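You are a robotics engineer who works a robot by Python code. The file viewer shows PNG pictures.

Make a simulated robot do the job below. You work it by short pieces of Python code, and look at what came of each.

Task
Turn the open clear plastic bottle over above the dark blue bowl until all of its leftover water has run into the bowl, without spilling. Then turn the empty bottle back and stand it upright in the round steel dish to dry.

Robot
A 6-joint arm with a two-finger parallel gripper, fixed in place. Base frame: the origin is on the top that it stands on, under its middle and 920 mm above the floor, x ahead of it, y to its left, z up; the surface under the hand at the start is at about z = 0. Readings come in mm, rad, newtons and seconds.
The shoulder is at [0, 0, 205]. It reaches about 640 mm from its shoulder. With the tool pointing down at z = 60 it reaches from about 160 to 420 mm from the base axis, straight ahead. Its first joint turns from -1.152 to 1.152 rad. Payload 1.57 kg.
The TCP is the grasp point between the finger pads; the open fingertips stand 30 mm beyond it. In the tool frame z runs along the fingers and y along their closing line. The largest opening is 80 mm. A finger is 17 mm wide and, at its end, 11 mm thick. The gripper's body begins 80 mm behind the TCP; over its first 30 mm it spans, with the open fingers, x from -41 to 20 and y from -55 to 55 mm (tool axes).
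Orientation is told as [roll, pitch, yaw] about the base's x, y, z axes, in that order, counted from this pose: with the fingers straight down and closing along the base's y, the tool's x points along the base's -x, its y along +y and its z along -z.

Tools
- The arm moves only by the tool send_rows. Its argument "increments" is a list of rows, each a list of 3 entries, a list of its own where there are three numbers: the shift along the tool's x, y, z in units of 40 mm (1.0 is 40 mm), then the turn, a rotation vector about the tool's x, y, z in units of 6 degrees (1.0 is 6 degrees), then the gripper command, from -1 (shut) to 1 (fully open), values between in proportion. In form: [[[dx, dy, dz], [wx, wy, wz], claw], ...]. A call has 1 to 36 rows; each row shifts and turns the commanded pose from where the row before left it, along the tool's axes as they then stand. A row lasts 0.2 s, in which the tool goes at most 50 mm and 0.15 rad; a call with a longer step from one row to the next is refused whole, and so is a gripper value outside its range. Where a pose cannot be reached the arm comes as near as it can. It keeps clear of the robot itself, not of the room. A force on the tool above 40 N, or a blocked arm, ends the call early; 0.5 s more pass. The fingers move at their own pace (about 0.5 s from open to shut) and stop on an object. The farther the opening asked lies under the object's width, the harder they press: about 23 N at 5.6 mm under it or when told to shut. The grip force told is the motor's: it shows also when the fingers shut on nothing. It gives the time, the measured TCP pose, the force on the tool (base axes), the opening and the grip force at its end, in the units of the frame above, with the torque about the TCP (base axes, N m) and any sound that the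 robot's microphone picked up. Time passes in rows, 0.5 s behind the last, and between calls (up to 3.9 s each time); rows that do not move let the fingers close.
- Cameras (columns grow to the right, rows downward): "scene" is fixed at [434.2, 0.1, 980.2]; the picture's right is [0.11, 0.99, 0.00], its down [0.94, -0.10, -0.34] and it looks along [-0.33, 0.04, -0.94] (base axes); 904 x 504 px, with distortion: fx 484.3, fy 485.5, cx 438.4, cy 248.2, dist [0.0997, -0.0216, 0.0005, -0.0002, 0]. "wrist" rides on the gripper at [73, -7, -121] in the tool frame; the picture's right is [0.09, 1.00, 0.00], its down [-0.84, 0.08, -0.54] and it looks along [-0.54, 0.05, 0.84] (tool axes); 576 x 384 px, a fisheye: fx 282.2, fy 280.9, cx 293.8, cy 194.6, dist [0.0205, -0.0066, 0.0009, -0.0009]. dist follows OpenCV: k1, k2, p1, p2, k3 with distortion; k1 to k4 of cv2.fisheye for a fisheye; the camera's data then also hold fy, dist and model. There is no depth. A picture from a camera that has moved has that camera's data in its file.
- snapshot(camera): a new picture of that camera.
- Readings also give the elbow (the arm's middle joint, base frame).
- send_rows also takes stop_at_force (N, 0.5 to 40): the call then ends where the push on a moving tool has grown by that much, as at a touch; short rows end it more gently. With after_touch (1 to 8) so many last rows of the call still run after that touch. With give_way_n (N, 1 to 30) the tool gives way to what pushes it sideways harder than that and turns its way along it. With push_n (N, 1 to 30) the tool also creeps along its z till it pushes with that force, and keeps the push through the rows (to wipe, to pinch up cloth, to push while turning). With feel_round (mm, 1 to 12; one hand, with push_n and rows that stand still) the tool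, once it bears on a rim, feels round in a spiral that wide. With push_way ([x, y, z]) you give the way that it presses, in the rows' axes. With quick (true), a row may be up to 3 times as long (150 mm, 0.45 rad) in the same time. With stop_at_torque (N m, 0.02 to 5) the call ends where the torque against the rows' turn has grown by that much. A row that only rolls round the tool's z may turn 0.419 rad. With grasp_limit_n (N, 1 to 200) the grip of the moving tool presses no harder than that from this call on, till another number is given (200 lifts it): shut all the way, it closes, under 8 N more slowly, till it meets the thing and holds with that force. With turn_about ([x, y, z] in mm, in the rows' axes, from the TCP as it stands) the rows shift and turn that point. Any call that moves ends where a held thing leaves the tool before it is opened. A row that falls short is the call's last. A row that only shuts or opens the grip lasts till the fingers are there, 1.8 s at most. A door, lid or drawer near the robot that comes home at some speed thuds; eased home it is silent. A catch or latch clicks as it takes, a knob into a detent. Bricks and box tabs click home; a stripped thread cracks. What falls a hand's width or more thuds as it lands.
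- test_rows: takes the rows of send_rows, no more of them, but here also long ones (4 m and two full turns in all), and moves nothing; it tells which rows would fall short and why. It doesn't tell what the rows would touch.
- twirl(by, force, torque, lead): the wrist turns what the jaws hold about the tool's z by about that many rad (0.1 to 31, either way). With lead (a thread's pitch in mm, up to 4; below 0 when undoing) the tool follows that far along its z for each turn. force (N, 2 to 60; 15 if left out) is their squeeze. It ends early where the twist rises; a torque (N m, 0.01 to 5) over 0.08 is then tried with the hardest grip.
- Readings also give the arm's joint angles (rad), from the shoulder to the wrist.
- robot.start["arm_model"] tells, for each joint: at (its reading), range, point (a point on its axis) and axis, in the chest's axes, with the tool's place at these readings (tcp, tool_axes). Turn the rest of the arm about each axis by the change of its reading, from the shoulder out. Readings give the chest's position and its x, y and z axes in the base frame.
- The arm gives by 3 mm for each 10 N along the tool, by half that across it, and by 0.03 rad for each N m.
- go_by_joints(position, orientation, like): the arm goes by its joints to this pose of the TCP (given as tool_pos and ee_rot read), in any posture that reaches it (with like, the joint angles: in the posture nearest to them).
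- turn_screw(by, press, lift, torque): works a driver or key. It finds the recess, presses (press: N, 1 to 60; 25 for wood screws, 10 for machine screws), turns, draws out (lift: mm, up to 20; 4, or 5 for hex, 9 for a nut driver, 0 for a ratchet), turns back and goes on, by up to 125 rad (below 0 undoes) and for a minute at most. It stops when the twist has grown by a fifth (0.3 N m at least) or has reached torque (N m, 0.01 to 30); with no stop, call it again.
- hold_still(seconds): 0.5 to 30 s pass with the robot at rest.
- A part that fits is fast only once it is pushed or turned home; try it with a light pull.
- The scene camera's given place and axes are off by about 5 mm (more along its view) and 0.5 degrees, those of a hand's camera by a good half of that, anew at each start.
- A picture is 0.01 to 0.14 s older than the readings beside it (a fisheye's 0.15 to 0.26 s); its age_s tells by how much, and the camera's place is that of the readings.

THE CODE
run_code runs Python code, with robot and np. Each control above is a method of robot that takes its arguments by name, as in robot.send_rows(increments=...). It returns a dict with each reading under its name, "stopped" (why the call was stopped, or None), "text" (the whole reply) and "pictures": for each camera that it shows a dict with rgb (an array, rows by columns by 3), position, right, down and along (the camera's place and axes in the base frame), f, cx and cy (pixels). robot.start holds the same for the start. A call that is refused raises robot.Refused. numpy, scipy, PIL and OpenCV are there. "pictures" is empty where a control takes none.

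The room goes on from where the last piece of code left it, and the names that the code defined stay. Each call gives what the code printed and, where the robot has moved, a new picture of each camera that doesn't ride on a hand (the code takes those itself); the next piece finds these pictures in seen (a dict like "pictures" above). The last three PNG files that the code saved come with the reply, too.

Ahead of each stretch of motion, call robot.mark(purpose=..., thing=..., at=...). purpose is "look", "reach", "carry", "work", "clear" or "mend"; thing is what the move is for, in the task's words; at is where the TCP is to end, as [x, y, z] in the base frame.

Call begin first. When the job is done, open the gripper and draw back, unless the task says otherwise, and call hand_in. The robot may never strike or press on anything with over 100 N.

Request:
begin()

```text
The code runs in /workdir/runs/start0.
clock: 0.0
tool_pos: [225.4, -38.7, 302.1]
ee_rot: [0.0, -0.001, 0.001]
force: [0.2, -0.8, 0.2]
moment: [-0.01, -0.02, -0.01]
opening: 79.9
grasp_force: 0.1
joint angles: [-0.007, 0.126, 0.0, 1.098, 0.0, 1.918, 0.007]
elbow: [50.7, -2.1, 423.2]
chest position: [0.3, -0.2, 205.2]
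chest axes: [[1.0, 0.0, 0.0], [0.0, 1.0, 0.0], [0.0, 0.0, 1.0]]
at 0 s; pictures: scene
```

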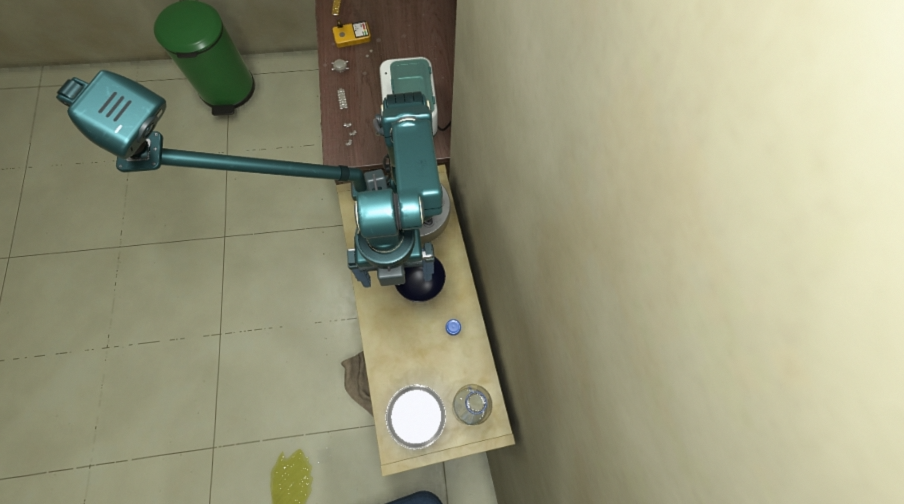

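```python
import cv2
from PIL import Image
print({k:v for k,v in robot.start.items() if k not in('pictures',)})
s=robot.snapshot(camera='scene'); w=robot.snapshot(camera='wrist')
S=s['pictures']['scene']; W=w['pictures']['wrist']
print({k:v for k,v in S.items() if k!='rgb'});print({k:v for k,v in W.items() if k!='rgb'})
Image.fromarray(S['rgb']).crop((330,220,550,490)).resize((1100,1350),Image.BICUBIC).save('s0.png')
Image.fromarray(W['rgb']).resize((1152,768),Image.BICUBIC).save('w0.png')
```

```text
{'stopped': None, 'text': 'clock: 0.0\ntool_pos: [225.4, -38.7, 302.1]\nee_rot: [0.0, -0.001, 0.001]\nforce: [0.2, -0.8, 0.2]\nmoment: [-0.01, -0.02, -0.01]\nopening: 79.9\ngrasp_force: 0.1\njoint angles: [-0.007, 0.126, 0.0, 1.098, 0.0, 1.918, 0.007]\nelbow: [50.7, -2.1, 423.2]\nchest position: [0.3, -0.2, 205.2]\nchest axes: [[1.0, 0.0, 0.0], [0.0, 1.0, 0.0], [0.0, 0.0, 1.0]]', 'clock': 0.0, 'tool_pos': [225.4, -38.7, 302.1], 'ee_rot': [0.0, -0.001, 0.001], 'force': [0.2, -0.8, 0.2], 'moment': [-0.01, -0.02, -0.01], 'opening': 79.9, 'grasp_force': 0.1, 'joint angles': [-0.007, 0.126, 0.0, 1.098, 0.0, 1.918, 0.007], 'elbow': [50.7, -2.1, 423.2], 'chest position': [0.3, -0.2, 205.2], 'chest axes': [[1.0, 0.0, 0.0], [0.0, 1.0, 0.0], [0.0, 0.0, 1.0]], 'arm_model': {'at': [-0.00646, 0.12584, 0.0, 1.09746, 0.0007, 1.91812, 0.00733], 'range': [[-1.11701, 1.11701], [-1.46608, 2.05949], [0.0, 0.0], [0.03491, 2.56563], [-2.86234, 2.86234], [-2.00713, 2.00713], [-3.00197, 3.00197]], 'point': [[0.0, 0.0, -105.0], [0.0, 0.0, 0.0], [8.5, 0.1, 67.5], [51.8, 0.3, 222.1], [101.9, 0.7, 265.2], [225.7, -39.0, 309.9], [225.7, -38.9, 250.9]], 'axis': [[0.0, 0.0, -1.0], [-0.0065, 1.0, 0.0], [0.0, 0.0, 0.0], [-0.0065, 1.0, 0.0], [0.9402, 0.0061, 0.3405], [-0.0067, 1.0, 0.0006], [0.0002, 0.0006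, -1.0]], 'slides': [False, False, False, False, False, False, False], 'tcp': [225.7, -38.8, 95.9], 'tool_axes': [[-1.0, 0.0005, -0.0002], [0.0005, 1.0, 0.0006], [0.0002, 0.0006, -1.0]]}}
{'position': array([4.342e+02, 1.000e-01, 9.802e+02]), 'right': array([0.1073, 0.9942, 0.    ]), 'down': array([ 0.9364, -0.1011, -0.3361]), 'along': array([-0.3342,  0.0361, -0.9418]), 'f': 484.3, 'cx': 438.4, 'cy': 248.2, 'fy': 485.5, 'dist': array([ 0.0997, -0.0216,  0.0005, -0.0002,  0.    ]), 'model': 'radial', 'age_s': 0.097}
{'position': array([153.3, -45.6, 422.4]), 'right': array([-0.0917,  0.9958,  0.0016]), 'down': array([0.8378, 0.0763, 0.5406]), 'along': array([ 0.5382,  0.0509, -0.8412]), 'f': 282.2, 'cx': 293.8, 'cy': 194.6, 'fy': 280.9, 'dist': array([ 0.0205, -0.0066,  0.0009, -0.0009]), 'model': 'fisheye', 'age_s': 0.178}
at 0 s; pictures: s0.png, w0.png
```

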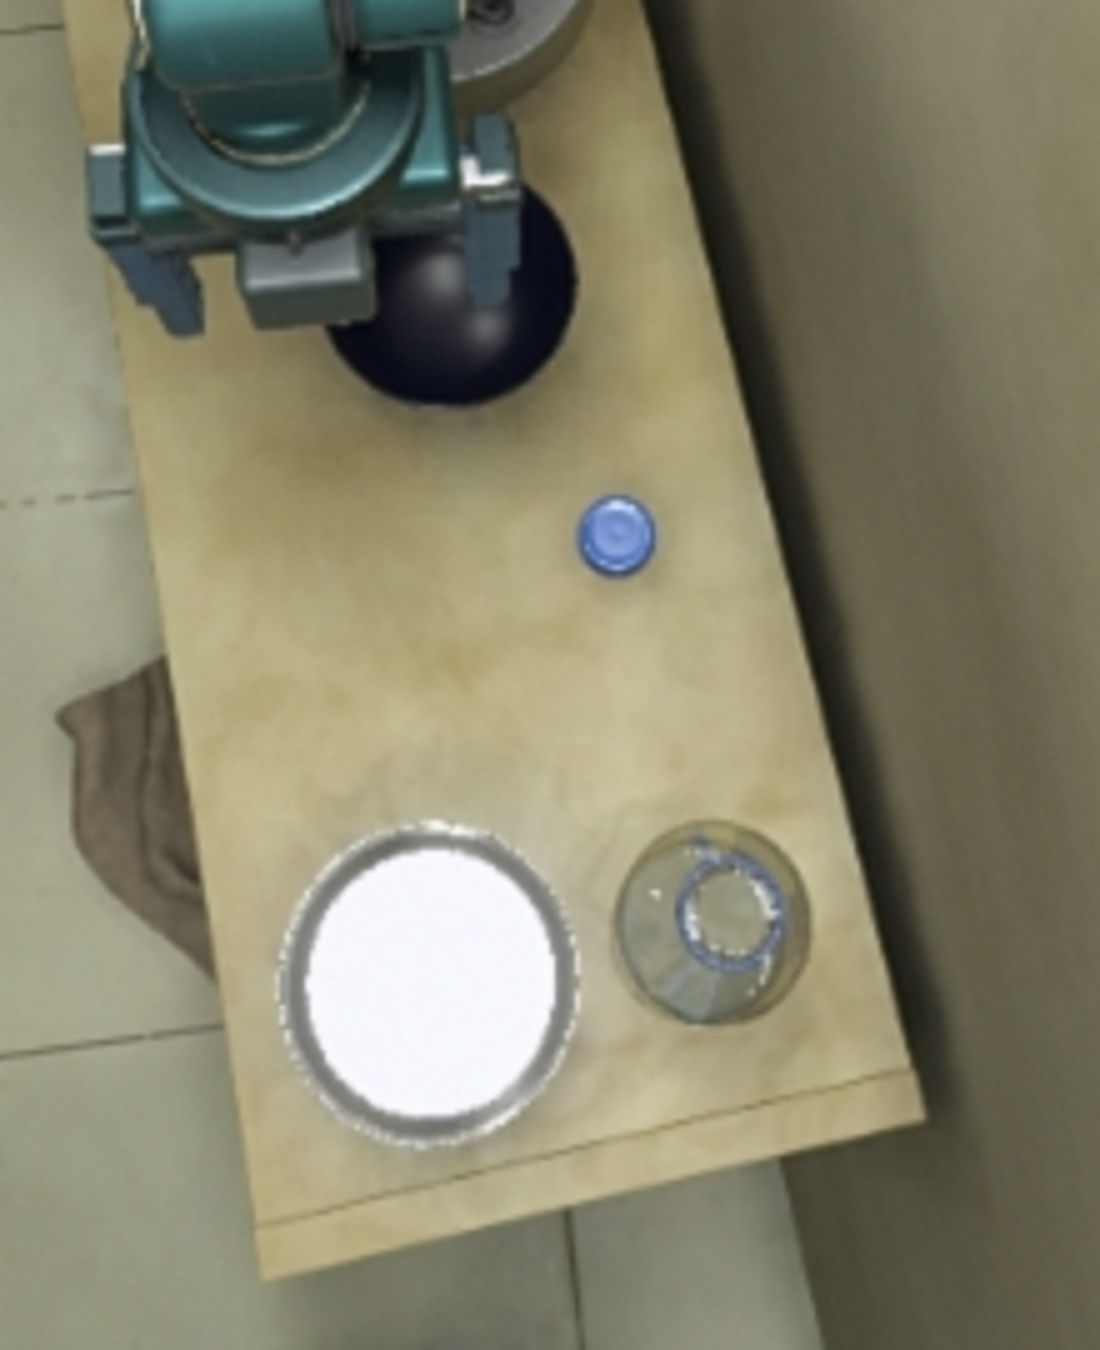

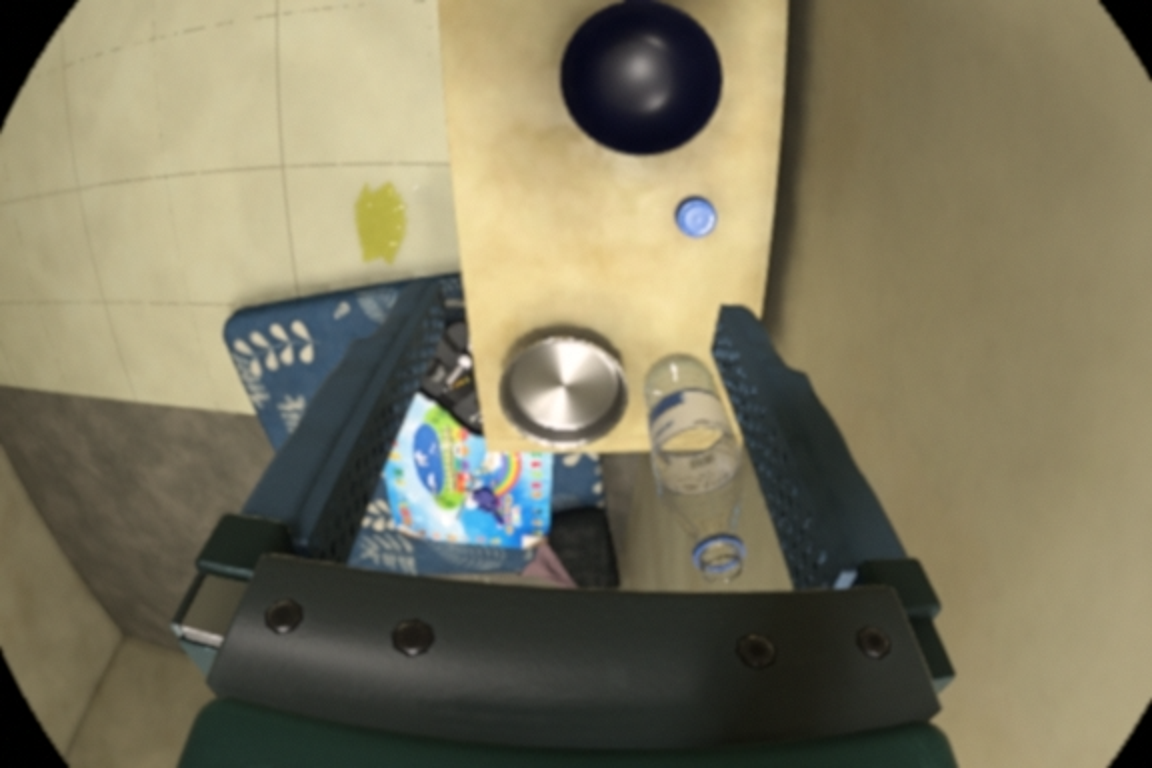

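```python
def K(c): return np.array([[c['f'],0,c['cx']],[0,c['fy'],c['cy']],[0,0,1.]])
def Rc(c): return np.array([c['right'],c['down'],c['along']],float)
def ray(c,u,v):
    p=np.array([[[u,v]]],float)
    if c['model']=='fisheye': n=cv2.fisheye.undistortPoints(p,K(c),np.array(c['dist'],float))[0,0]
    else: n=cv2.undistortPoints(p,K(c),np.array(c['dist'],float))[0,0]
    d=Rc(c).T@np.array([n[0],n[1],1]); return d/np.linalg.norm(d)
def onz(c,u,v,z=0):
    d=ray(c,u,v);p=np.array(c['position']);return p+d*(z-p[2])/d[2]
def proj(c,P):
    P=np.atleast_2d(np.array(P,float));q=(P-c['position'])@Rc(c).T
    if c['model']=='fisheye':
        r=np.hypot(q[:,0],q[:,1]);th=np.arctan2(r,q[:,2]);k=c['dist']
        td=th*(1+k[0]*th**2+k[1]*th**4+k[2]*th**6+k[3]*th**8)
        return np.c_[c['f']*td*q[:,0]/r+c['cx'],c['fy']*td*q[:,1]/r+c['cy']]
    return cv2.projectPoints(q,np.zeros(3),np.zeros(3),K(c),np.array(c['dist'],float))[0][:,0]
def tri(*obs):
    A=np.zeros((3,3));b=np.zeros(3)
    for c,u,v in obs:
        d=ray(c,u,v);M=np.eye(3)-np.outer(d,d);A+=M;b+=M@c['position']
    P=np.linalg.solve(A,b)
    return P,[float(np.linalg.norm(np.cross(P-c['position'],ray(c,u,v)))) for c,u,v in obs]
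def crop(c,box,k,name):
    im=Image.fromarray(c['rgb']).crop(box);im.resize((im.width*k,im.height*k),Image.BICUBIC).save(name)
np.set_printoptions(precision=3,suppress=True)
crop(S,(375,370,515,460),10,'a.png');crop(W,(300,165,400,305),10,'b.png');crop(W,(230,0,400,230),6,'c.png')
f=lambda x,y:(330+(x+.5)/5-.5,220+(y+.5)/5-.5)
g=lambda x,y:((x+.5)/2-.5,(y+.5)/2-.5)
print('cap',tri((S,*f(617,535)),(W,*g(697,217))))
print('dish',tri((S,*f(430,984)),(W,*g(563,386))))
print('ring',tri((S,*f(731,912)),(W,*g(719,552))))
print('bowl',tri((S,*f(448,285)),(W,*g(641,77))))
for p in [(262,1280),(925,1118),(255,1226),(912,1068),(640,0),(120,350)]: print(p,onz(S,*f(*p)))
```

```text
cap (array([257.285,  48.708,   1.884]), [0.24610621001855537, 0.246106210018562])
dish (array([417.073, -41.85 ,   7.111]), [0.7620294607782445, 0.762029460778249])
ring (array([409.99 ,  60.009, 196.165]), [0.3139112120610197, 0.3139112120609469])
bowl (array([156.115,  -9.638,  36.944]), [0.7515337620510325, 0.751533762051068])
(262, 1280) [ 508.229 -110.385    0.   ]
(925, 1118) [481.575 136.915   0.   ]
(255, 1226) [ 490.67  -111.893    0.   ]
(912, 1068) [464.472 134.977   0.   ]
(640, 0) [24.807 86.693  0.   ]
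(120, 350) [ 158.032 -147.271    0.   ]
at 0 s; pictures: a.png, b.png, c.png
```

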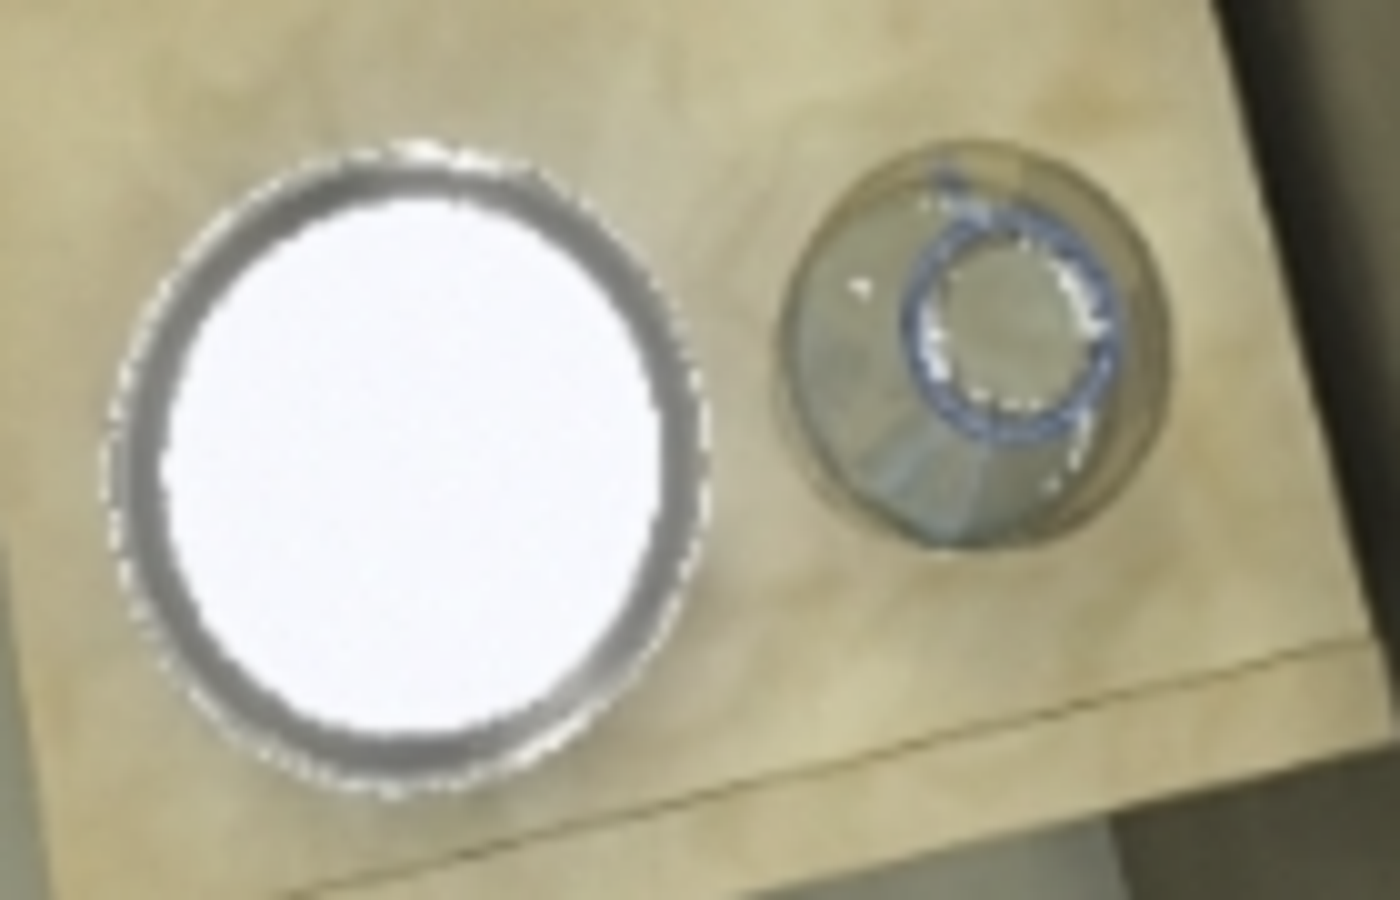

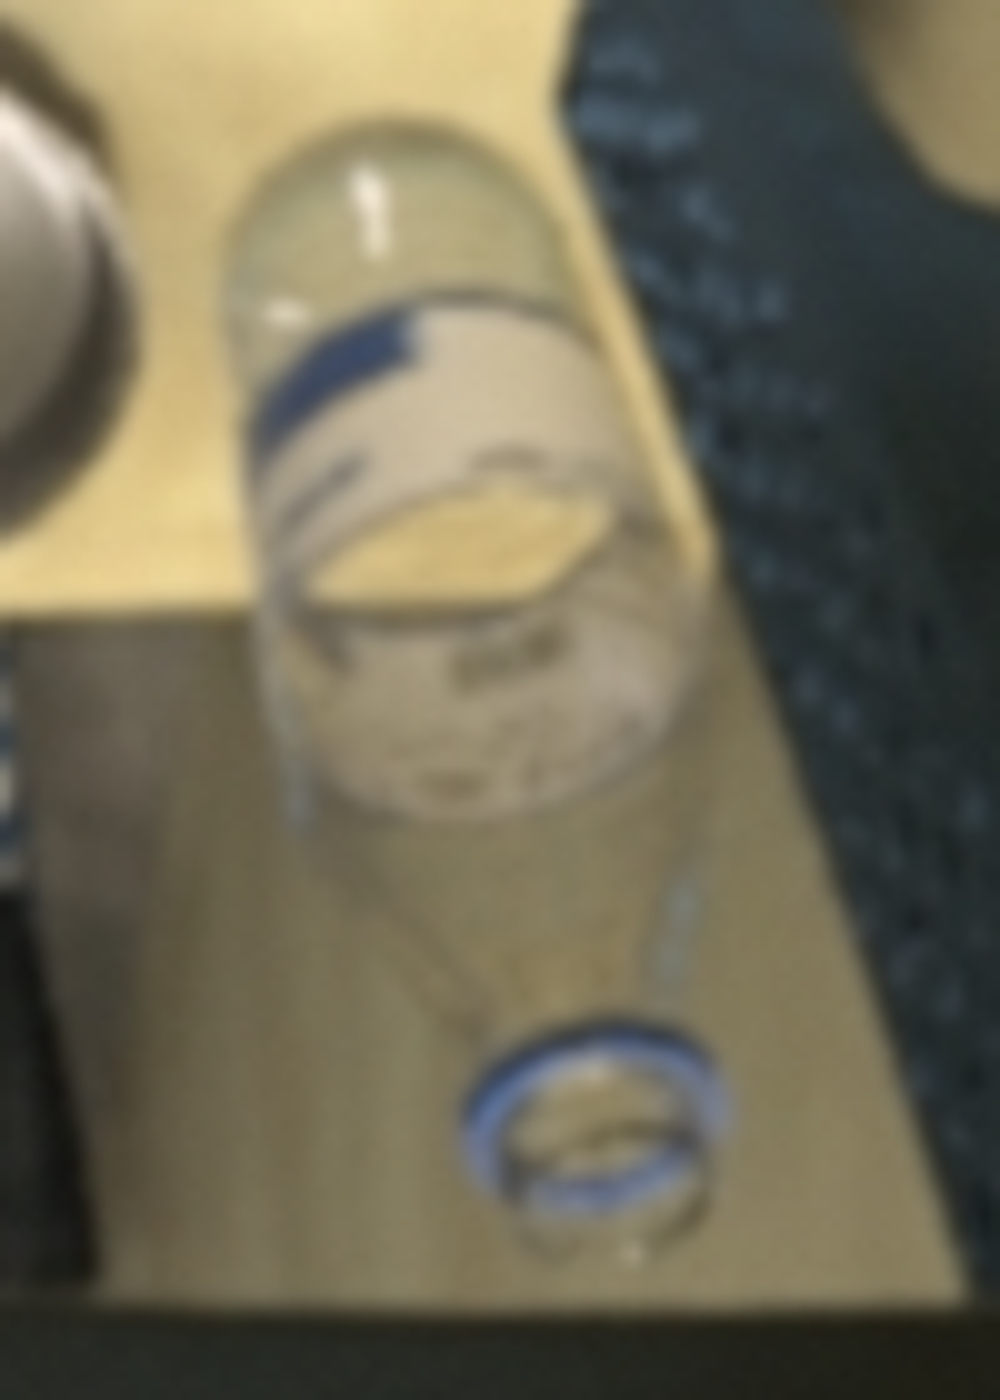

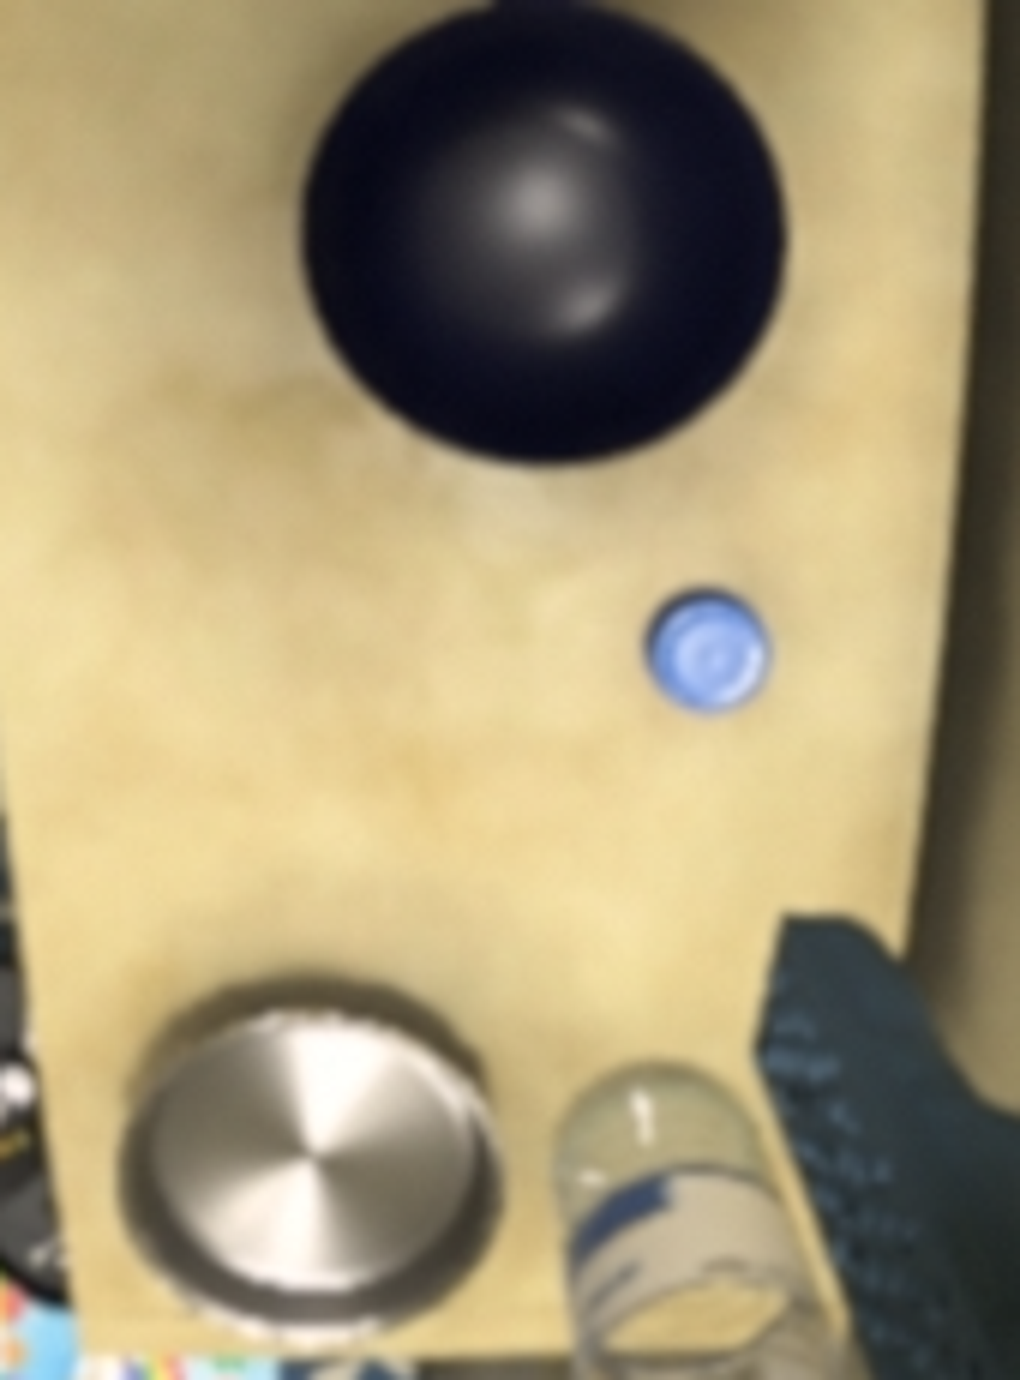

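```python
from scipy.optimize import least_squares
from scipy.spatial.transform import Rotation as Rot
from PIL import ImageDraw
def circ(c,r,n=180,R=np.eye(3)):
    t=np.linspace(0,2*np.pi,n);return np.array(c)+np.c_[r*np.cos(t),r*np.sin(t),0*t]@R.T
def over(c,box,k,name,curves):
    im=Image.fromarray(c['rgb']).crop(box);im=im.resize((im.width*k,im.height*k),Image.BICUBIC);d=ImageDraw.Draw(im)
    for cu in curves:
        p=(proj(c,cu)-box[:2]+.5)*k-.5
        d.line([tuple(x) for x in p],fill=(255,0,0),width=1)
    im.save(name)
# bowl contours
def cont(c,seed,th):
    gr=c['rgb'][...,:2].mean(2).astype(np.float32);gr=cv2.resize(gr,None,fx=4,fy=4,interpolation=cv2.INTER_CUBIC)
    cs,_=cv2.findContours((gr<th).astype(np.uint8),cv2.RETR_LIST,cv2.CHAIN_APPROX_NONE)
    p=(np.vstack([x[:,0] for x in cs])+.5)/4-.5
    return p
pw=cont(W,None,85);d=np.linalg.norm(pw-[320.5,38.5],axis=1);pw=pw[(d>34)&(d<44)&(pw[:,1]>6)]
ps=cont(S,None,70);d=np.linalg.norm(ps-[419,276],axis=1);ps=ps[(d>22)&(d<29)&((ps[:,1]>288)|(ps[:,0]>437))]
def res(x): return np.r_[[np.hypot(*(onz(W,*p,x[2])[:2]-x[:2]))-x[3] for p in pw[::8]],[np.hypot(*(onz(S,*p,x[2])[:2]-x[:2]))-x[3] for p in ps[::4]]]
r=least_squares(res,[156,-10,40,50]);print('bowl',r.x,r.fun.std())
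for z in (30,40,50,60):
  for c,pp in((W,pw),(S,ps)):
    P=np.array([onz(c,*p,z) for p in pp[::5]]);r=least_squares(lambda x:np.hypot(*(P[:,:2]-x[:2]).T)-x[2],[156,-10,50]);print(z,r.x,r.fun.std())
cv=[circ([410,60,z],r) for z,r in[(0,30),(8,32.5),(65,32.5),(110,32.5),(135,32.5),(196,16.5),(210,13)]]+[circ([417,-42,0],48),circ([417,-42,20],56)]
over(S,(375,370,515,460),10,'a.png',cv);over(W,(240,150,400,305),8,'b.png',cv)
```

```text
bowl [156.061 -10.104  42.447  52.116] 0.5930278337993077
30 [156.453  -9.484  53.748] 0.19879191632440757
30 [152.392  -9.384  52.584] 0.4226101760769256
40 [156.372 -10.404  52.378] 0.19372586341094092
40 [155.358  -9.284  52.03 ] 0.4181625842428141
50 [156.292 -11.324  51.009] 0.18865981049747607
50 [158.324  -9.184  51.477] 0.41371499240870896
60 [156.212 -12.245  49.639] 0.18359375758401195
60 [161.289  -9.084  50.924] 0.4092674005745963
at 0 s; pictures: a.png, b.png
```

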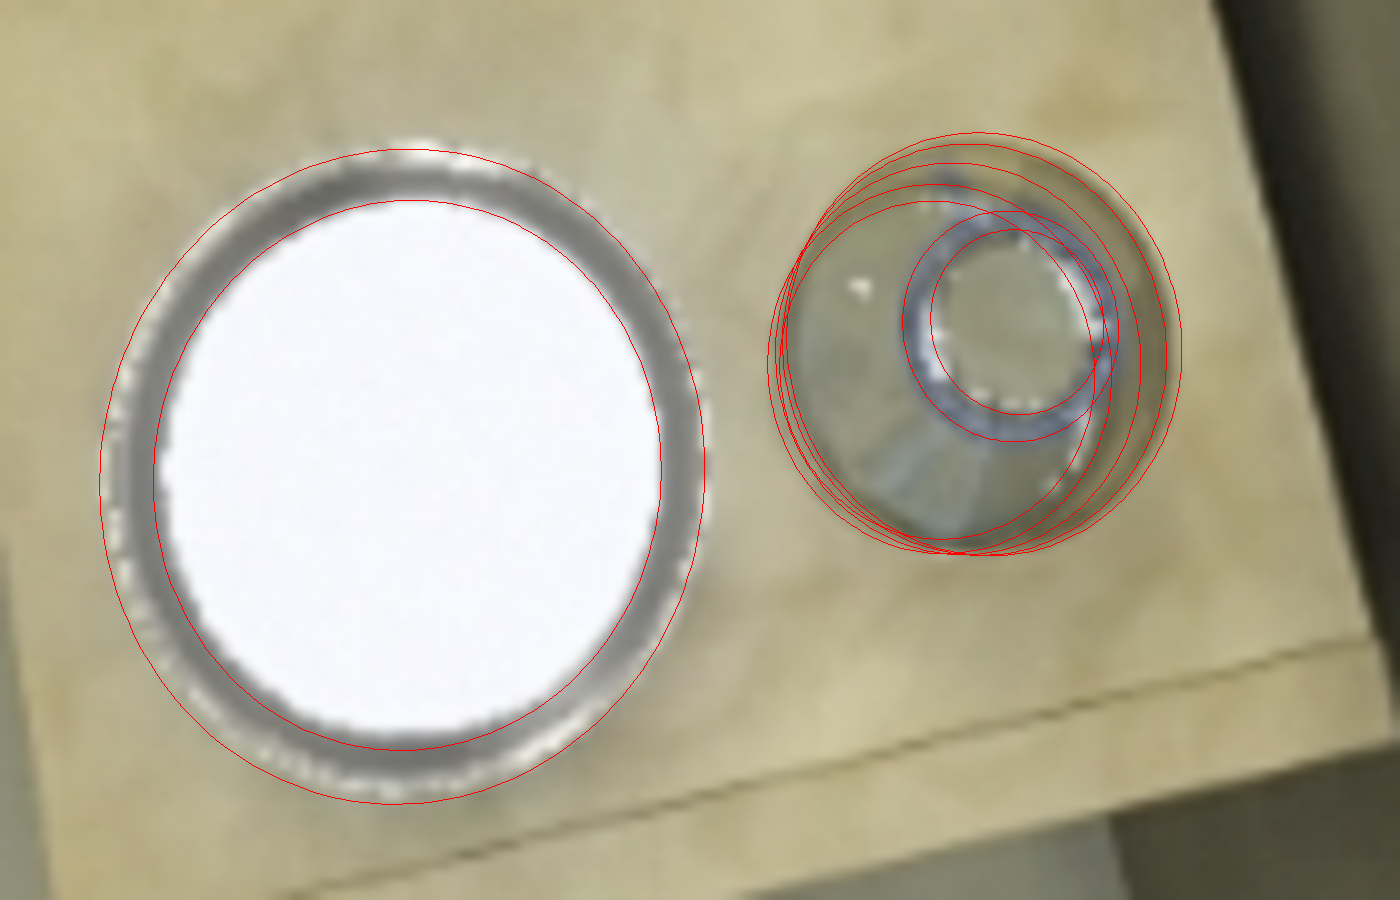

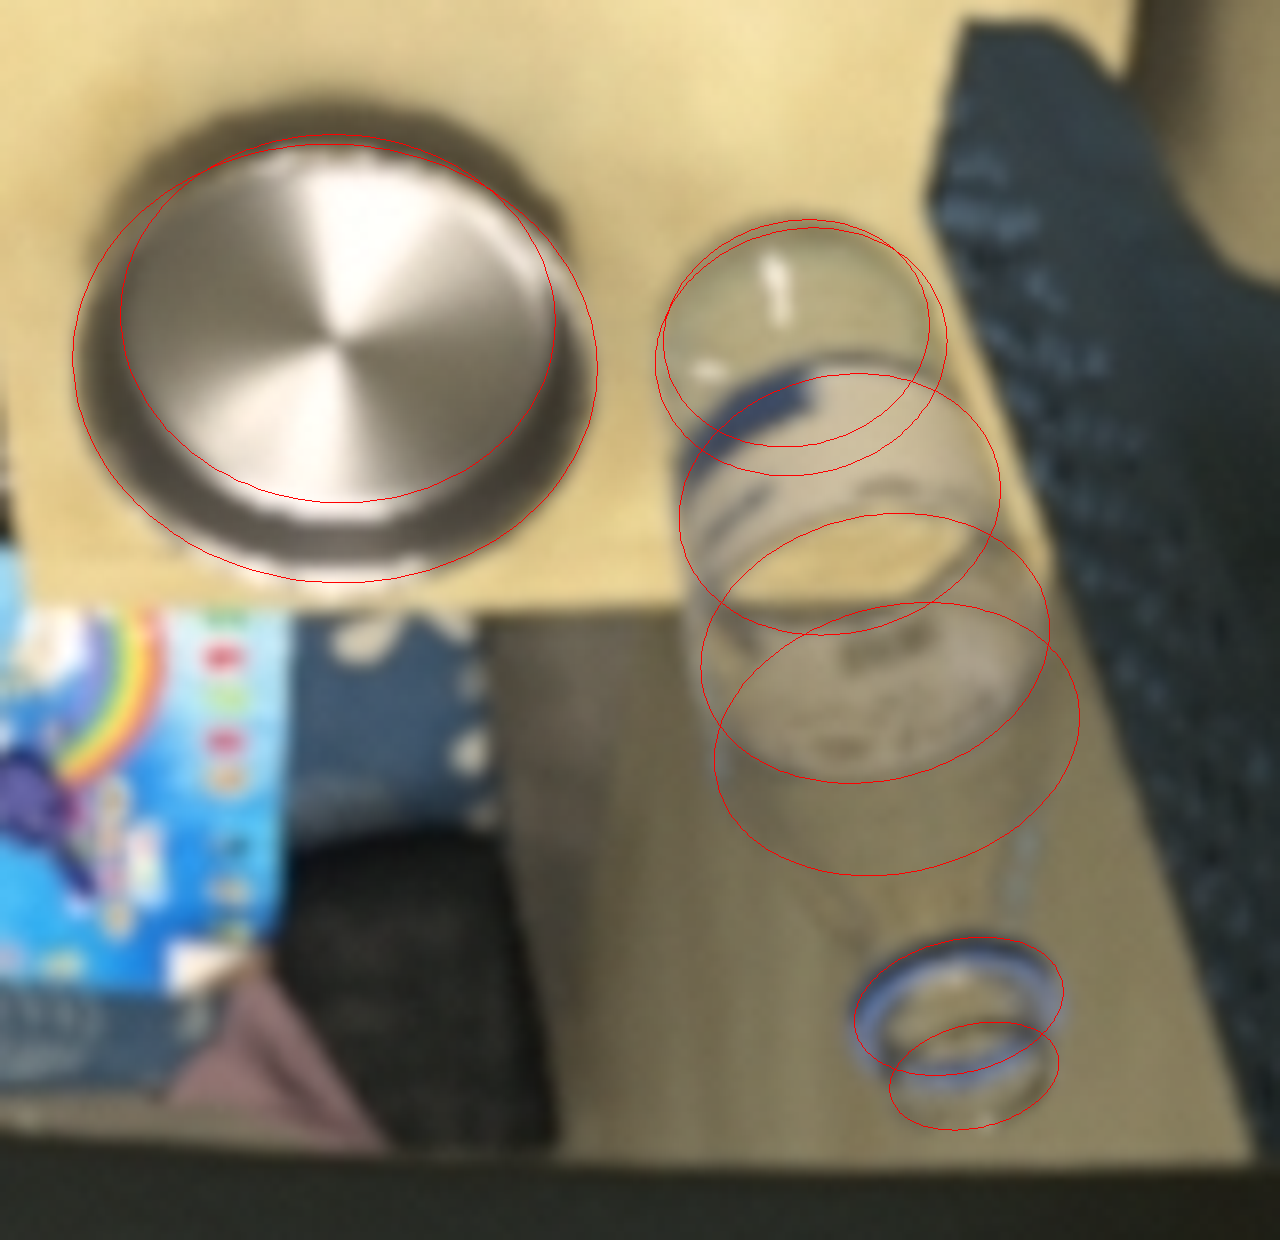

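```python
crop(S,(40,40,480,320),3,'a.png')
print('wall foot',onz(S,487,455,-920),onz(S,495,503,-920))
for z in (0,200,300,400): print(z,onz(S,150,156,z),onz(S,345,174,z))
am=robot.start['arm_model'];idx=[0,1,3,4,5,6]
q0=np.array(am['at'])[idx];rng=np.array(am['range'])[idx];pts=np.array(am['point'])[idx]+[0,0,205.];axs=np.array(am['axis'])[idx];axs/=np.linalg.norm(axs,axis=1)[:,None]
tcp0=np.array(am['tcp'])+[0,0,205.];R00=np.array(am['tool_axes']).T
RD=np.diag([-1.,1,-1])
def fk(q,allp=False):
    R=np.eye(3);t=np.zeros(3);P=[]
    for i in range(6):
        P.append(R@pts[i]+t)
        Ri=cv2.Rodrigues(axs[i]*(q[i]-q0[i]))[0];t=R@(pts[i]-Ri@pts[i])+t;R=R@Ri
    return (R@tcp0+t,R@R00,np.array(P)) if allp else (R@tcp0+t,R@R00)
def ik(p,R,qs):
    def e(q):
        a,B=fk(q);return np.r_[a-p,200*Rot.from_matrix(B@R.T).as_rotvec()]
    r=least_squares(e,np.clip(qs,rng[:,0]+1e-3,rng[:,1]-1e-3),bounds=(rng[:,0],rng[:,1]));return r.x,np.linalg.norm(r.fun)
def Rt(az,dn,roll=0):
    # tool pointing at azimuth az, dn degrees under level, rolled about own z
    return Rot.from_euler('z',az,degrees=True).as_matrix()@Rot.from_euler('y',-(90-dn),degrees=True).as_matrix()@RD@Rot.from_euler('z',roll,degrees=True).as_matrix()
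print(rng)
for dn in (0,10,20,30):
  for az in (8,20,35,50):
    q,e=ik(np.array([410,60,105.]),Rt(az,dn),[0,1,2.2,0,-1.5,0]);print(dn,az,q,round(e,1),fk(q,1)[2][4])
```

```text
wall foot [ 553.724  161.338 -920.   ] [ 701.74   166.783 -920.   ]
0 [-198.731 -576.919    0.   ] [-112.821 -153.031    0.   ]
200 [ -69.588 -459.184  200.   ] [  -1.207 -121.786  200.   ]
300 [  -5.016 -400.316  300.   ] [  54.6   -106.163  300.   ]
400 [  59.556 -341.449  400.   ] [110.407 -90.541 400.   ]
[[-1.117  1.117]
 [-1.466  2.059]
 [ 0.035  2.566]
 [-2.862  2.862]
 [-2.007  2.007]
 [-3.002  3.002]]
0 8 [-0.35   1.045  2.233  0.212 -1.705  0.029] 0.0 [198.092  30.146 105.044]
0 20 [-0.126  1.033  2.282 -0.226 -1.74  -0.039] 0.0 [208.93 -13.26 105.04]
0 35 [ 0.14   1.029  2.197 -0.752 -1.632 -0.057] 0.0 [234.743 -62.805 105.039]
0 50 [ 0.313  1.08   1.961 -1.187 -1.533  0.093] 0.0 [ 272.497 -103.979  105.048]
10 8 [-0.347  0.858  2.296  0.207 -1.408  0.003] 0.0 [201.319  30.6   142.203]
10 20 [-0.13   0.852  2.34  -0.217 -1.445 -0.011] 0.0 [211.992 -12.145 142.202]
10 35 [ 0.129  0.866  2.253 -0.743 -1.379  0.016] 0.0 [237.412 -60.935 142.203]
10 50 [ 0.306  0.935  2.021 -1.215 -1.328  0.176] 0.0 [ 274.592 -101.48   142.213]
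20 8 [-0.337  0.684  2.284  0.214 -1.052 -0.039] 0.0 [210.886  31.944 178.23 ]
20 20 [-0.139  0.684  2.333 -0.221 -1.1    0.029] 0.0 [221.072  -8.84  178.234]
20 35 [ 0.106  0.719  2.257 -0.765 -1.099  0.122] 0.0 [245.327 -55.39  178.24 ]
20 50 [ 0.283  0.807  2.039 -1.274 -1.118  0.301] 0.0 [280.803 -94.073 178.25 ]
30 8 [-0.321  0.555  2.193  0.257 -0.663 -0.113] 0.0 [226.502  34.138 212.03 ]
30 20 [-0.152  0.558  2.264 -0.255 -0.736  0.092] 0.0 [235.894  -3.444 212.042]
30 35 [ 0.076  0.606  2.213 -0.857 -0.814  0.281] 0.0 [258.249 -46.338 212.052]
30 50 [ 0.252  0.707  2.012 -1.398 -0.916  0.486] 0.0 [290.941 -81.981 212.062]
at 0 s; pictures: a.png
```

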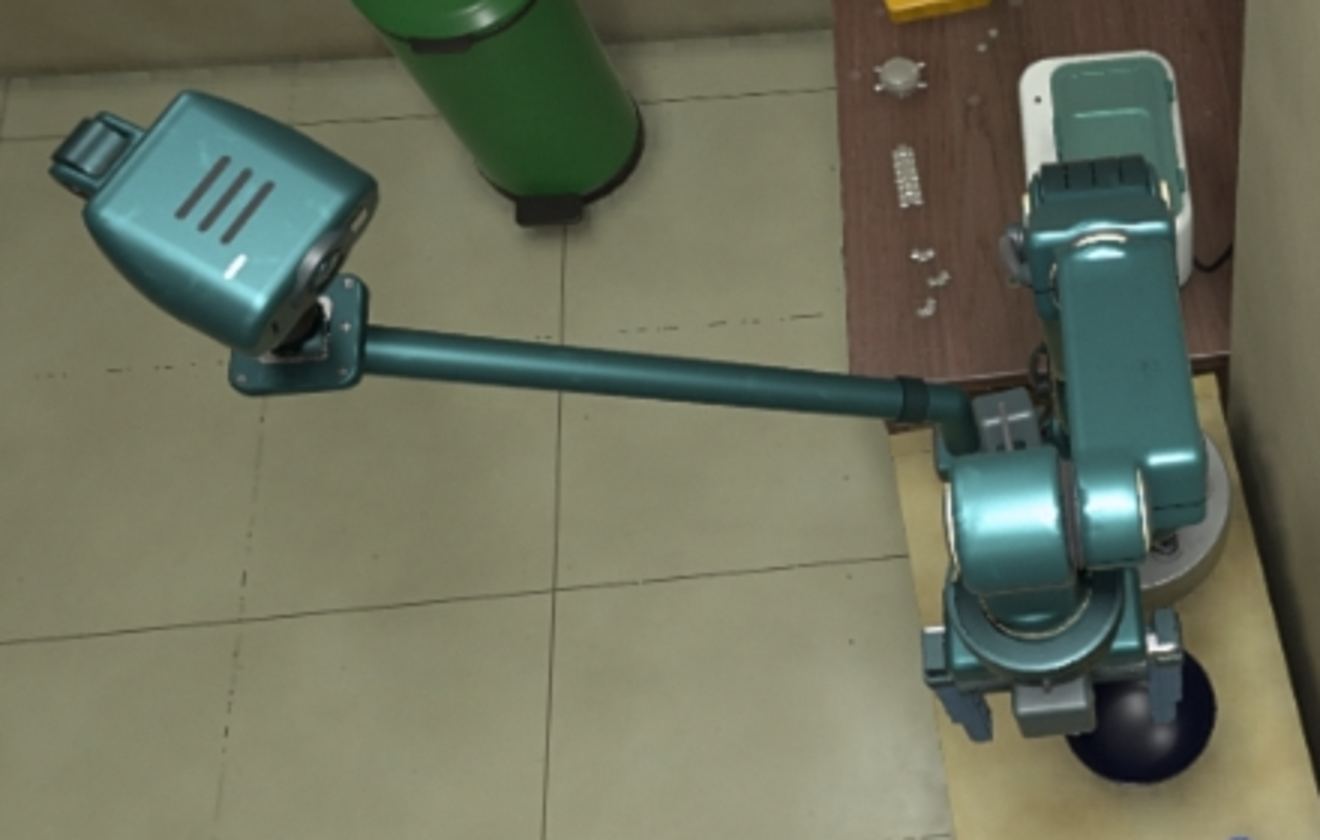

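```python
DN=15;GZ=95;H=211
Rg=Rt(40,DN);b_t=Rg.T@[0,0,1.];print(b_t)
mouth_t=b_t*(H-GZ)
for az in (55,65,75,85,95):
  q=np.array([.3,.8,2,-1.2,-1.2,.2]);print('az',az)
  for roll,dn,mz in[(0,15,260),(60,10,160),(90,5,90),(110,3,75),(140,0,72),(180,0,72),(180,-8,72)]:
    R=Rt(az,dn,-roll);b=R@b_t
    m=np.array([156,-10,mz])+(np.array([130,-40,0]) if roll==0 else 0)
    p=m-R@mouth_t;q,e=ik(p,R,q);P=fk(q,1)[2]
    print('  ',roll,'tilt',round(np.degrees(np.arccos(b[2]))),p.round(),q,round(e,1),'wr',P[4].round(),'el',P[2].round())
```

```text
[-0.966  0.    -0.259]
az 55
   0 tilt 0 [286. -50. 144.] [ 0.979  0.681  2.163 -1.996 -1.425  0.28 ] 0.0 wr [ 168. -219.  199.] el [  90. -134.  366.]
   60 tilt 59 [247. -49. 100.] [ 1.117  0.894  2.219 -2.087 -1.408 -1.021] 3.6 wr [ 130. -221.  137.] el [  84. -172.  329.]
   90 tilt 89 [265. -50.  87.] [ 1.072  1.039  2.112 -2.031 -1.479 -1.579] 0.0 wr [ 143. -224.  106.] el [  99. -182.  300.]
   110 tilt 108 [261. -44. 112.] [ 1.08   0.958  2.185 -2.039 -1.518 -1.921] 0.0 wr [ 138. -219.  123.] el [  94. -176.  316.]
   140 tilt 138 [232. -27. 158.] [ 1.117  0.771  2.376 -2.092 -1.568 -2.448] 9.3 wr [ 120. -200.  158.] el [  77. -157.  351.]
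   180 tilt 165 [173.  15. 184.] [ 1.117  0.484  2.566 -2.209 -1.562 -3.002] 48.3 wr [ 109. -169.  208.] el [  55. -114.  395.]
   180 tilt 173 [164.   2. 187.] [ 1.117  0.605  2.474 -2.234 -1.672 -3.002] 64.0 wr [ 117. -183.  189.] el [  65. -133.  378.]
az 65
   0 tilt 0 [286. -50. 144.] [ 0.944  0.775  1.935 -2.135 -1.532  0.375] 0.0 wr [ 199. -237.  199.] el [ 103. -142.  351.]
   60 tilt 59 [252. -33. 100.] [ 1.024  0.931  2.087 -2.173 -1.465 -0.944] 0.0 wr [ 163. -224.  137.] el [ 102. -167.  321.]
   90 tilt 89 [270. -30.  87.] [ 0.964  1.071  1.978 -2.104 -1.53  -1.491] 0.0 wr [ 180. -223.  106.] el [ 120. -173.  293.]
   110 tilt 108 [265. -26. 112.] [ 0.972  0.992  2.052 -2.109 -1.568 -1.836] 0.0 wr [ 175. -219.  123.] el [ 114. -168.  309.]
   140 tilt 138 [234. -13. 158.] [ 1.059  0.802  2.26  -2.191 -1.617 -2.379] 0.0 wr [ 144. -207.  158.] el [  88. -156.  346.]
   180 tilt 165 [169.  17. 184.] [ 1.117  0.549  2.476 -2.342 -1.609 -3.002] 33.2 wr [ 119. -179.  200.] el [  61. -124.  386.]
   180 tilt 173 [162.   3. 187.] [ 1.117  0.69   2.358 -2.367 -1.729 -3.002] 45.9 wr [ 128. -196.  178.] el [  71. -146.  365.]
az 75
   0 tilt 0 [286. -50. 144.] [ 0.895  0.877  1.693 -2.244 -1.662  0.453] 0.0 wr [ 233. -250.  199.] el [ 118. -148.  332.]
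   60 tilt 59 [255. -16. 100.] [ 0.916  0.972  1.952 -2.244 -1.531 -0.875] 0.0 wr [ 200. -220.  137.] el [ 122. -159.  314.]
   90 tilt 89 [272. -10.  87.] [ 0.859  1.108  1.847 -2.173 -1.589 -1.416] 0.0 wr [ 217. -216.  106.] el [ 139. -162.  285.]
   110 tilt 108 [266.  -6. 112.] [ 0.868  1.029  1.924 -2.176 -1.626 -1.764] 0.0 wr [ 211. -213.  123.] el [ 133. -157.  302.]
   140 tilt 138 [233.   0. 158.] [ 0.953  0.84   2.132 -2.255 -1.679 -2.312] 0.0 wr [ 178. -206.  158.] el [ 107. -151.  339.]
   180 tilt 165 [164.  19. 184.] [ 1.117  0.608  2.381 -2.468 -1.664 -3.002] 17.5 wr [ 128. -190.  194.] el [  65. -134.  378.]
   180 tilt 173 [160.   4. 187.] [ 1.117  0.745  2.269 -2.482 -1.78  -3.002] 27.2 wr [ 136. -205.  170.] el [  75. -154.  356.]
az 85
   0 tilt 0 [286. -50. 144.] [ 0.837  0.989  1.433 -2.326 -1.812  0.519] 0.0 wr [ 268. -256.  199.] el [ 136. -150.  310.]
   60 tilt 59 [254.   1. 100.] [ 0.811  1.013  1.823 -2.311 -1.601 -0.82 ] 0.0 wr [ 236. -209.  137.] el [ 141. -149.  305.]
   90 tilt 89 [270.  10.  87.] [ 0.755  1.146  1.721 -2.239 -1.654 -1.355] 0.0 wr [ 252. -202.  106.] el [ 158. -148.  277.]
   110 tilt 108 [264.  13. 112.] [ 0.765  1.067  1.8   -2.241 -1.69  -1.706] 0.0 wr [ 245. -200.  123.] el [ 152. -145.  294.]
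   140 tilt 138 [230.  14. 158.] [ 0.851  0.88   2.009 -2.318 -1.745 -2.258] 0.0 wr [ 212. -200.  158.] el [ 125. -143.  332.]
   180 tilt 165 [159.  20. 184.] [ 1.076  0.658  2.286 -2.561 -1.723 -3.002] 8.0 wr [ 144. -195.  190.] el [  75. -138.  370.]
   180 tilt 173 [157.   4. 187.] [ 1.109  0.786  2.191 -2.584 -1.83  -3.002] 13.0 wr [ 144. -211.  166.] el [  79. -159.  349.]
az 95
   0 tilt 0 [286. -50. 144.] [ 0.774  1.121  1.138 -2.384 -1.984  0.582] 0.0 wr [ 304. -256.  199.] el [ 153. -150.  282.]
   60 tilt 59 [251.  18. 100.] [ 0.707  1.055  1.701 -2.375 -1.674 -0.779] 0.0 wr [ 269. -192.  137.] el [ 159. -136.  296.]
   90 tilt 89 [265.  30.  87.] [ 0.653  1.185  1.602 -2.302 -1.723 -1.308] 0.0 wr [ 284. -183.  106.] el [ 174. -133.  269.]
   110 tilt 108 [258.  31. 112.] [ 0.663  1.105  1.685 -2.304 -1.757 -1.661] 0.0 wr [ 277. -182.  123.] el [ 168. -131.  286.]
   140 tilt 138 [225.  26. 158.] [ 0.75   0.919  1.892 -2.38  -1.814 -2.218] 0.0 wr [ 244. -187.  158.] el [ 142. -133.  324.]
   180 tilt 165 [153.  20. 184.] [ 0.976  0.712  2.17  -2.623 -1.793 -3.002] 2.9 wr [ 173. -194.  186.] el [  93. -138.  361.]
   180 tilt 173 [155.   4. 187.] [ 1.001  0.839  2.072 -2.635 -1.905 -3.002] 6.6 wr [ 176. -209.  161.] el [  99. -155.  339.]
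at 0 s; pictures: none, as the robot has not moved
```

```python
def pose(r): return np.array(r['tool_pos'],float),Rot.from_euler('xyz',r['ee_rot']).as_matrix()@RD
def rows_from(p,R,path,claw):
    out=[]
    for i,(p2,R2) in enumerate(path):
        c=claw[i] if hasattr(claw,'__len__') else claw
        out.append([(R.T@(p2-p)/40).tolist(),(Rot.from_matrix(R.T@R2).as_rotvec()/np.radians(6)).tolist(),float(c)]);p,R=p2,R2
    return out
def mx(rows): return max(np.linalg.norm(r[0])*40 for r in rows),max(np.linalg.norm(r[1])*np.radians(6) for r in rows)
B=np.array([410,60,0.]);Rg=Rt(45,DN);pg=B+[0,0,GZ];pre=pg-85*Rg[:,2]
qp,e=ik(pre,Rg,[.3,.8,2,-1.2,-1.2,.2]);print(pre,qp,e)
for t in np.linspace(0,1,13):
    q=q0+(qp-q0)*t;p,R,P=fk(q,1)
    tips=[p+R@[0,s*46,30] for s in(1,-1)]
    print(round(t,2),p.round(),R[:,2].round(2),[x.round() for x in tips],'d',[round(np.hypot(*(x-B)[:2])) for x in tips])
ts=np.linspace(0,1,23)[1:];ts=.5*ts+.5*(3*ts**2-2*ts**3)
path=[fk(q0+(qp-q0)*t) for t in ts]
rows=rows_from(*pose(w),path,1);print(mx(rows))
print(robot.test_rows(increments=rows)['text'])
```

```text
[351.944   1.944 117.   ] [ 0.583  0.73   2.311 -1.396 -1.29   0.102] 1.2505250074651363e-12
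0.0 [226. -39. 301.] [ 0.  0. -1.] [array([226.,   7., 271.]), array([226., -85., 271.])] d [192, 234]
0.08 [268. -76. 278.] [ 0.11 -0.12 -0.99] [array([275., -34., 244.]), array([ 268., -125.,  254.])] d [164, 234]
0.17 [ 305. -116.  259.] [ 0.21 -0.25 -0.95] [array([317., -79., 221.]), array([ 306., -168.,  241.])] d [167, 251]
0.25 [ 337. -152.  243.] [ 0.3  -0.35 -0.89] [array([ 352., -120.,  202.]), array([ 340., -206.,  232.])] d [189, 275]
0.33 [ 365. -180.  228.] [ 0.4  -0.42 -0.82] [array([ 381., -151.,  184.]), array([ 373., -235.,  223.])] d [213, 297]
0.42 [ 390. -196.  211.] [ 0.5  -0.43 -0.75] [array([ 406., -169.,  166.]), array([ 404., -250.,  210.])] d [229, 310]
0.5 [ 411. -199.  189.] [ 0.59 -0.38 -0.71] [array([ 426., -171.,  144.]), array([ 432., -249.,  192.])] d [231, 310]
0.58 [ 425. -186.  164.] [ 0.68 -0.28 -0.68] [array([ 438., -156.,  120.]), array([ 454., -233.,  168.])] d [218, 297]
0.67 [ 431. -161.  138.] [ 0.74 -0.11 -0.66] [array([ 439., -126.,   96.]), array([ 467., -202.,  140.])] d [189, 268]
0.75 [ 425. -124.  114.] [ 0.77  0.09 -0.63] [array([429., -84.,  77.]), array([ 467., -159.,  114.])] d [146, 226]
0.83 [408. -81. 100.] [ 0.77  0.31 -0.56] [array([407., -35.,  70.]), array([ 456., -108.,   97.])] d [95, 174]
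0.92 [383. -36. 100.] [ 0.73  0.52 -0.44] [array([376.,  14.,  80.]), array([434., -56.,  94.])] d [58, 118]
1.0 [352.   2. 117.] [ 0.68  0.68 -0.26] [array([340.,  55., 109.]), array([405., -10., 109.])] d [70, 70]
Traceback (most recent call last):
  File "code6", line 18, in <module>
    rows=rows_from(*pose(w),path,1);print(mx(rows))
                    ~~~~^^^
  File "code6", line 2, in pose
    def pose(r): return np.array(r['tool_pos'],float),Rot.from_euler('xyz',r['ee_rot']).as_matrix()@RD
                                 ~^^^^^^^^^^^^
KeyError: 'tool_pos'
at 0 s; pictures: none, as the robot has not moved
```

```python
def ik3(p,qw,qs):
    r=least_squares(lambda a:fk(np.r_[a,qw])[0]-p,np.clip(qs[:3],rng[:3,0]+1e-3,rng[:3,1]-1e-3),bounds=(rng[:3,0],rng[:3,1]));return np.r_[r.x,qw],np.linalg.norm(r.fun)
def bez(P,t):
    P=[np.array(x,float) for x in P]
    while len(P)>1:P=[a+(b-a)*t for a,b in zip(P,P[1:])]
    return P[0]
def ease(n,k=.6):
    t=np.linspace(0,1,n+1)[1:];return (1-k)*t+k*(3*t**2-2*t**3)
q=q0.copy();path=[]
for t in ease(20):
    pp=bez([tcp0,[300,-90,290],pre-110*Rg[:,2]+[20,0,0],pre],t)
    tt=np.array([t**1.8,t,t])
    q,e=ik3(pp,q0[3:]+(qp-q0)[3:]*tt,q);p,R,P=fk(q,1);path.append((p,R))
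    print(p.round(),R[:,2].round(2),R[:,1].round(2),q.round(2),round(e,1),'cam',(p+R@[73,-7,-121]).round())
rows=rows_from(*pose(robot.start),path,1);print(mx(rows))
print(robot.test_rows(increments=rows)['text'])
```

```text
[231. -42. 300.] [ 0.06 -0.   -1.  ] [ 0.02  1.   -0.  ] [ 0.01  0.09  1.15 -0.    1.84  0.01] 0.0 cam [151. -48. 416.]
[238. -47. 298.] [ 0.13 -0.01 -0.99] [ 0.04  1.   -0.01] [ 0.02  0.04  1.23 -0.01  1.74  0.01] 0.0 cam [149. -50. 408.]
[245. -52. 294.] [ 0.21 -0.03 -0.98] [ 0.05  1.   -0.02] [ 0.03 -0.01  1.33 -0.02  1.61  0.02] 0.0 cam [148. -52. 397.]
[253. -57. 289.] [ 0.29 -0.05 -0.96] [ 0.06  1.   -0.03] [ 0.03 -0.07  1.46 -0.04  1.46  0.02] 0.0 cam [148. -54. 383.]
[261. -61. 281.] [ 0.37 -0.08 -0.93] [ 0.05  1.   -0.06] [ 0.02 -0.13  1.6  -0.07  1.3   0.03] 0.0 cam [148. -57. 367.]
[269. -65. 272.] [ 0.44 -0.11 -0.89] [ 0.04  0.99 -0.1 ] [ 0.01 -0.19  1.75 -0.11  1.12  0.03] 0.0 cam [150. -59. 347.]
[276. -67. 260.] [ 0.52 -0.13 -0.85] [ 0.01  0.99 -0.15] [-0.   -0.23  1.91 -0.17  0.93  0.04] 0.0 cam [151. -63. 326.]
[283. -68. 246.] [ 0.58 -0.15 -0.8 ] [-0.03  0.98 -0.2 ] [-0.01 -0.27  2.07 -0.23  0.73  0.04] 0.0 cam [154. -68. 303.]
[290. -68. 231.] [ 0.64 -0.15 -0.76] [-0.08  0.96 -0.26] [-0.01 -0.28  2.22 -0.31  0.52  0.05] 0.0 cam [157. -74. 281.]
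[296. -66. 216.] [ 0.69 -0.13 -0.72] [-0.14  0.94 -0.31] [ 0.01 -0.27  2.36 -0.4   0.31  0.05] 0.0 cam [162. -80. 259.]
[302. -62. 200.] [ 0.72 -0.09 -0.68] [-0.21  0.92 -0.34] [ 0.05 -0.23  2.47 -0.5   0.11  0.06] 0.0 cam [168. -86. 238.]
[308. -57. 184.] [ 0.75 -0.03 -0.66] [-0.27  0.9  -0.35] [ 0.12 -0.17  2.55 -0.61 -0.1   0.07] 0.0 cam [175. -92. 218.]
[320. -52. 169.] [ 0.76  0.05 -0.64] [-0.34  0.88 -0.34] [ 0.19 -0.05  2.57 -0.72 -0.3   0.07] 6.9 cam [190. -98. 198.]
[331. -45. 154.] [ 0.77  0.14 -0.62] [-0.4   0.86 -0.3 ] [ 0.28  0.07  2.57 -0.83 -0.49  0.08] 11.5 cam [ 204. -103.  178.]
[335. -36. 143.] [ 0.77  0.25 -0.58] [-0.46  0.85 -0.25] [ 0.36  0.18  2.57 -0.95 -0.67  0.08] 10.0 cam [ 213. -106.  159.]
[335. -27. 135.] [ 0.77  0.35 -0.54] [-0.51  0.84 -0.18] [ 0.44  0.28  2.57 -1.06 -0.83  0.09] 3.2 cam [ 217. -106.  141.]
[337. -18. 128.] [ 0.75  0.45 -0.47] [-0.56  0.82 -0.12] [ 0.5   0.4   2.53 -1.16 -0.98  0.09] 0.0 cam [ 226. -105.  123.]
[343. -10. 123.] [ 0.73  0.55 -0.4 ] [-0.62  0.78 -0.06] [ 0.55  0.53  2.46 -1.26 -1.11  0.1 ] 0.0 cam [ 238. -103.  105.]
[348.  -3. 119.] [ 0.71  0.63 -0.32] [-0.67  0.75 -0.02] [ 0.57  0.64  2.38 -1.34 -1.21  0.1 ] 0.0 cam [ 250. -101.   89.]
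[352.   2. 117.] [ 0.68  0.68 -0.26] [-0.71  0.71  0.  ] [ 0.58  0.73  2.31 -1.4  -1.29  0.1 ] 0.0 cam [261. -99.  78.]
(np.float64(20.556112685324692), np.float64(0.12533166498546838))
every row is in reach
at 0 s; pictures: scene
```

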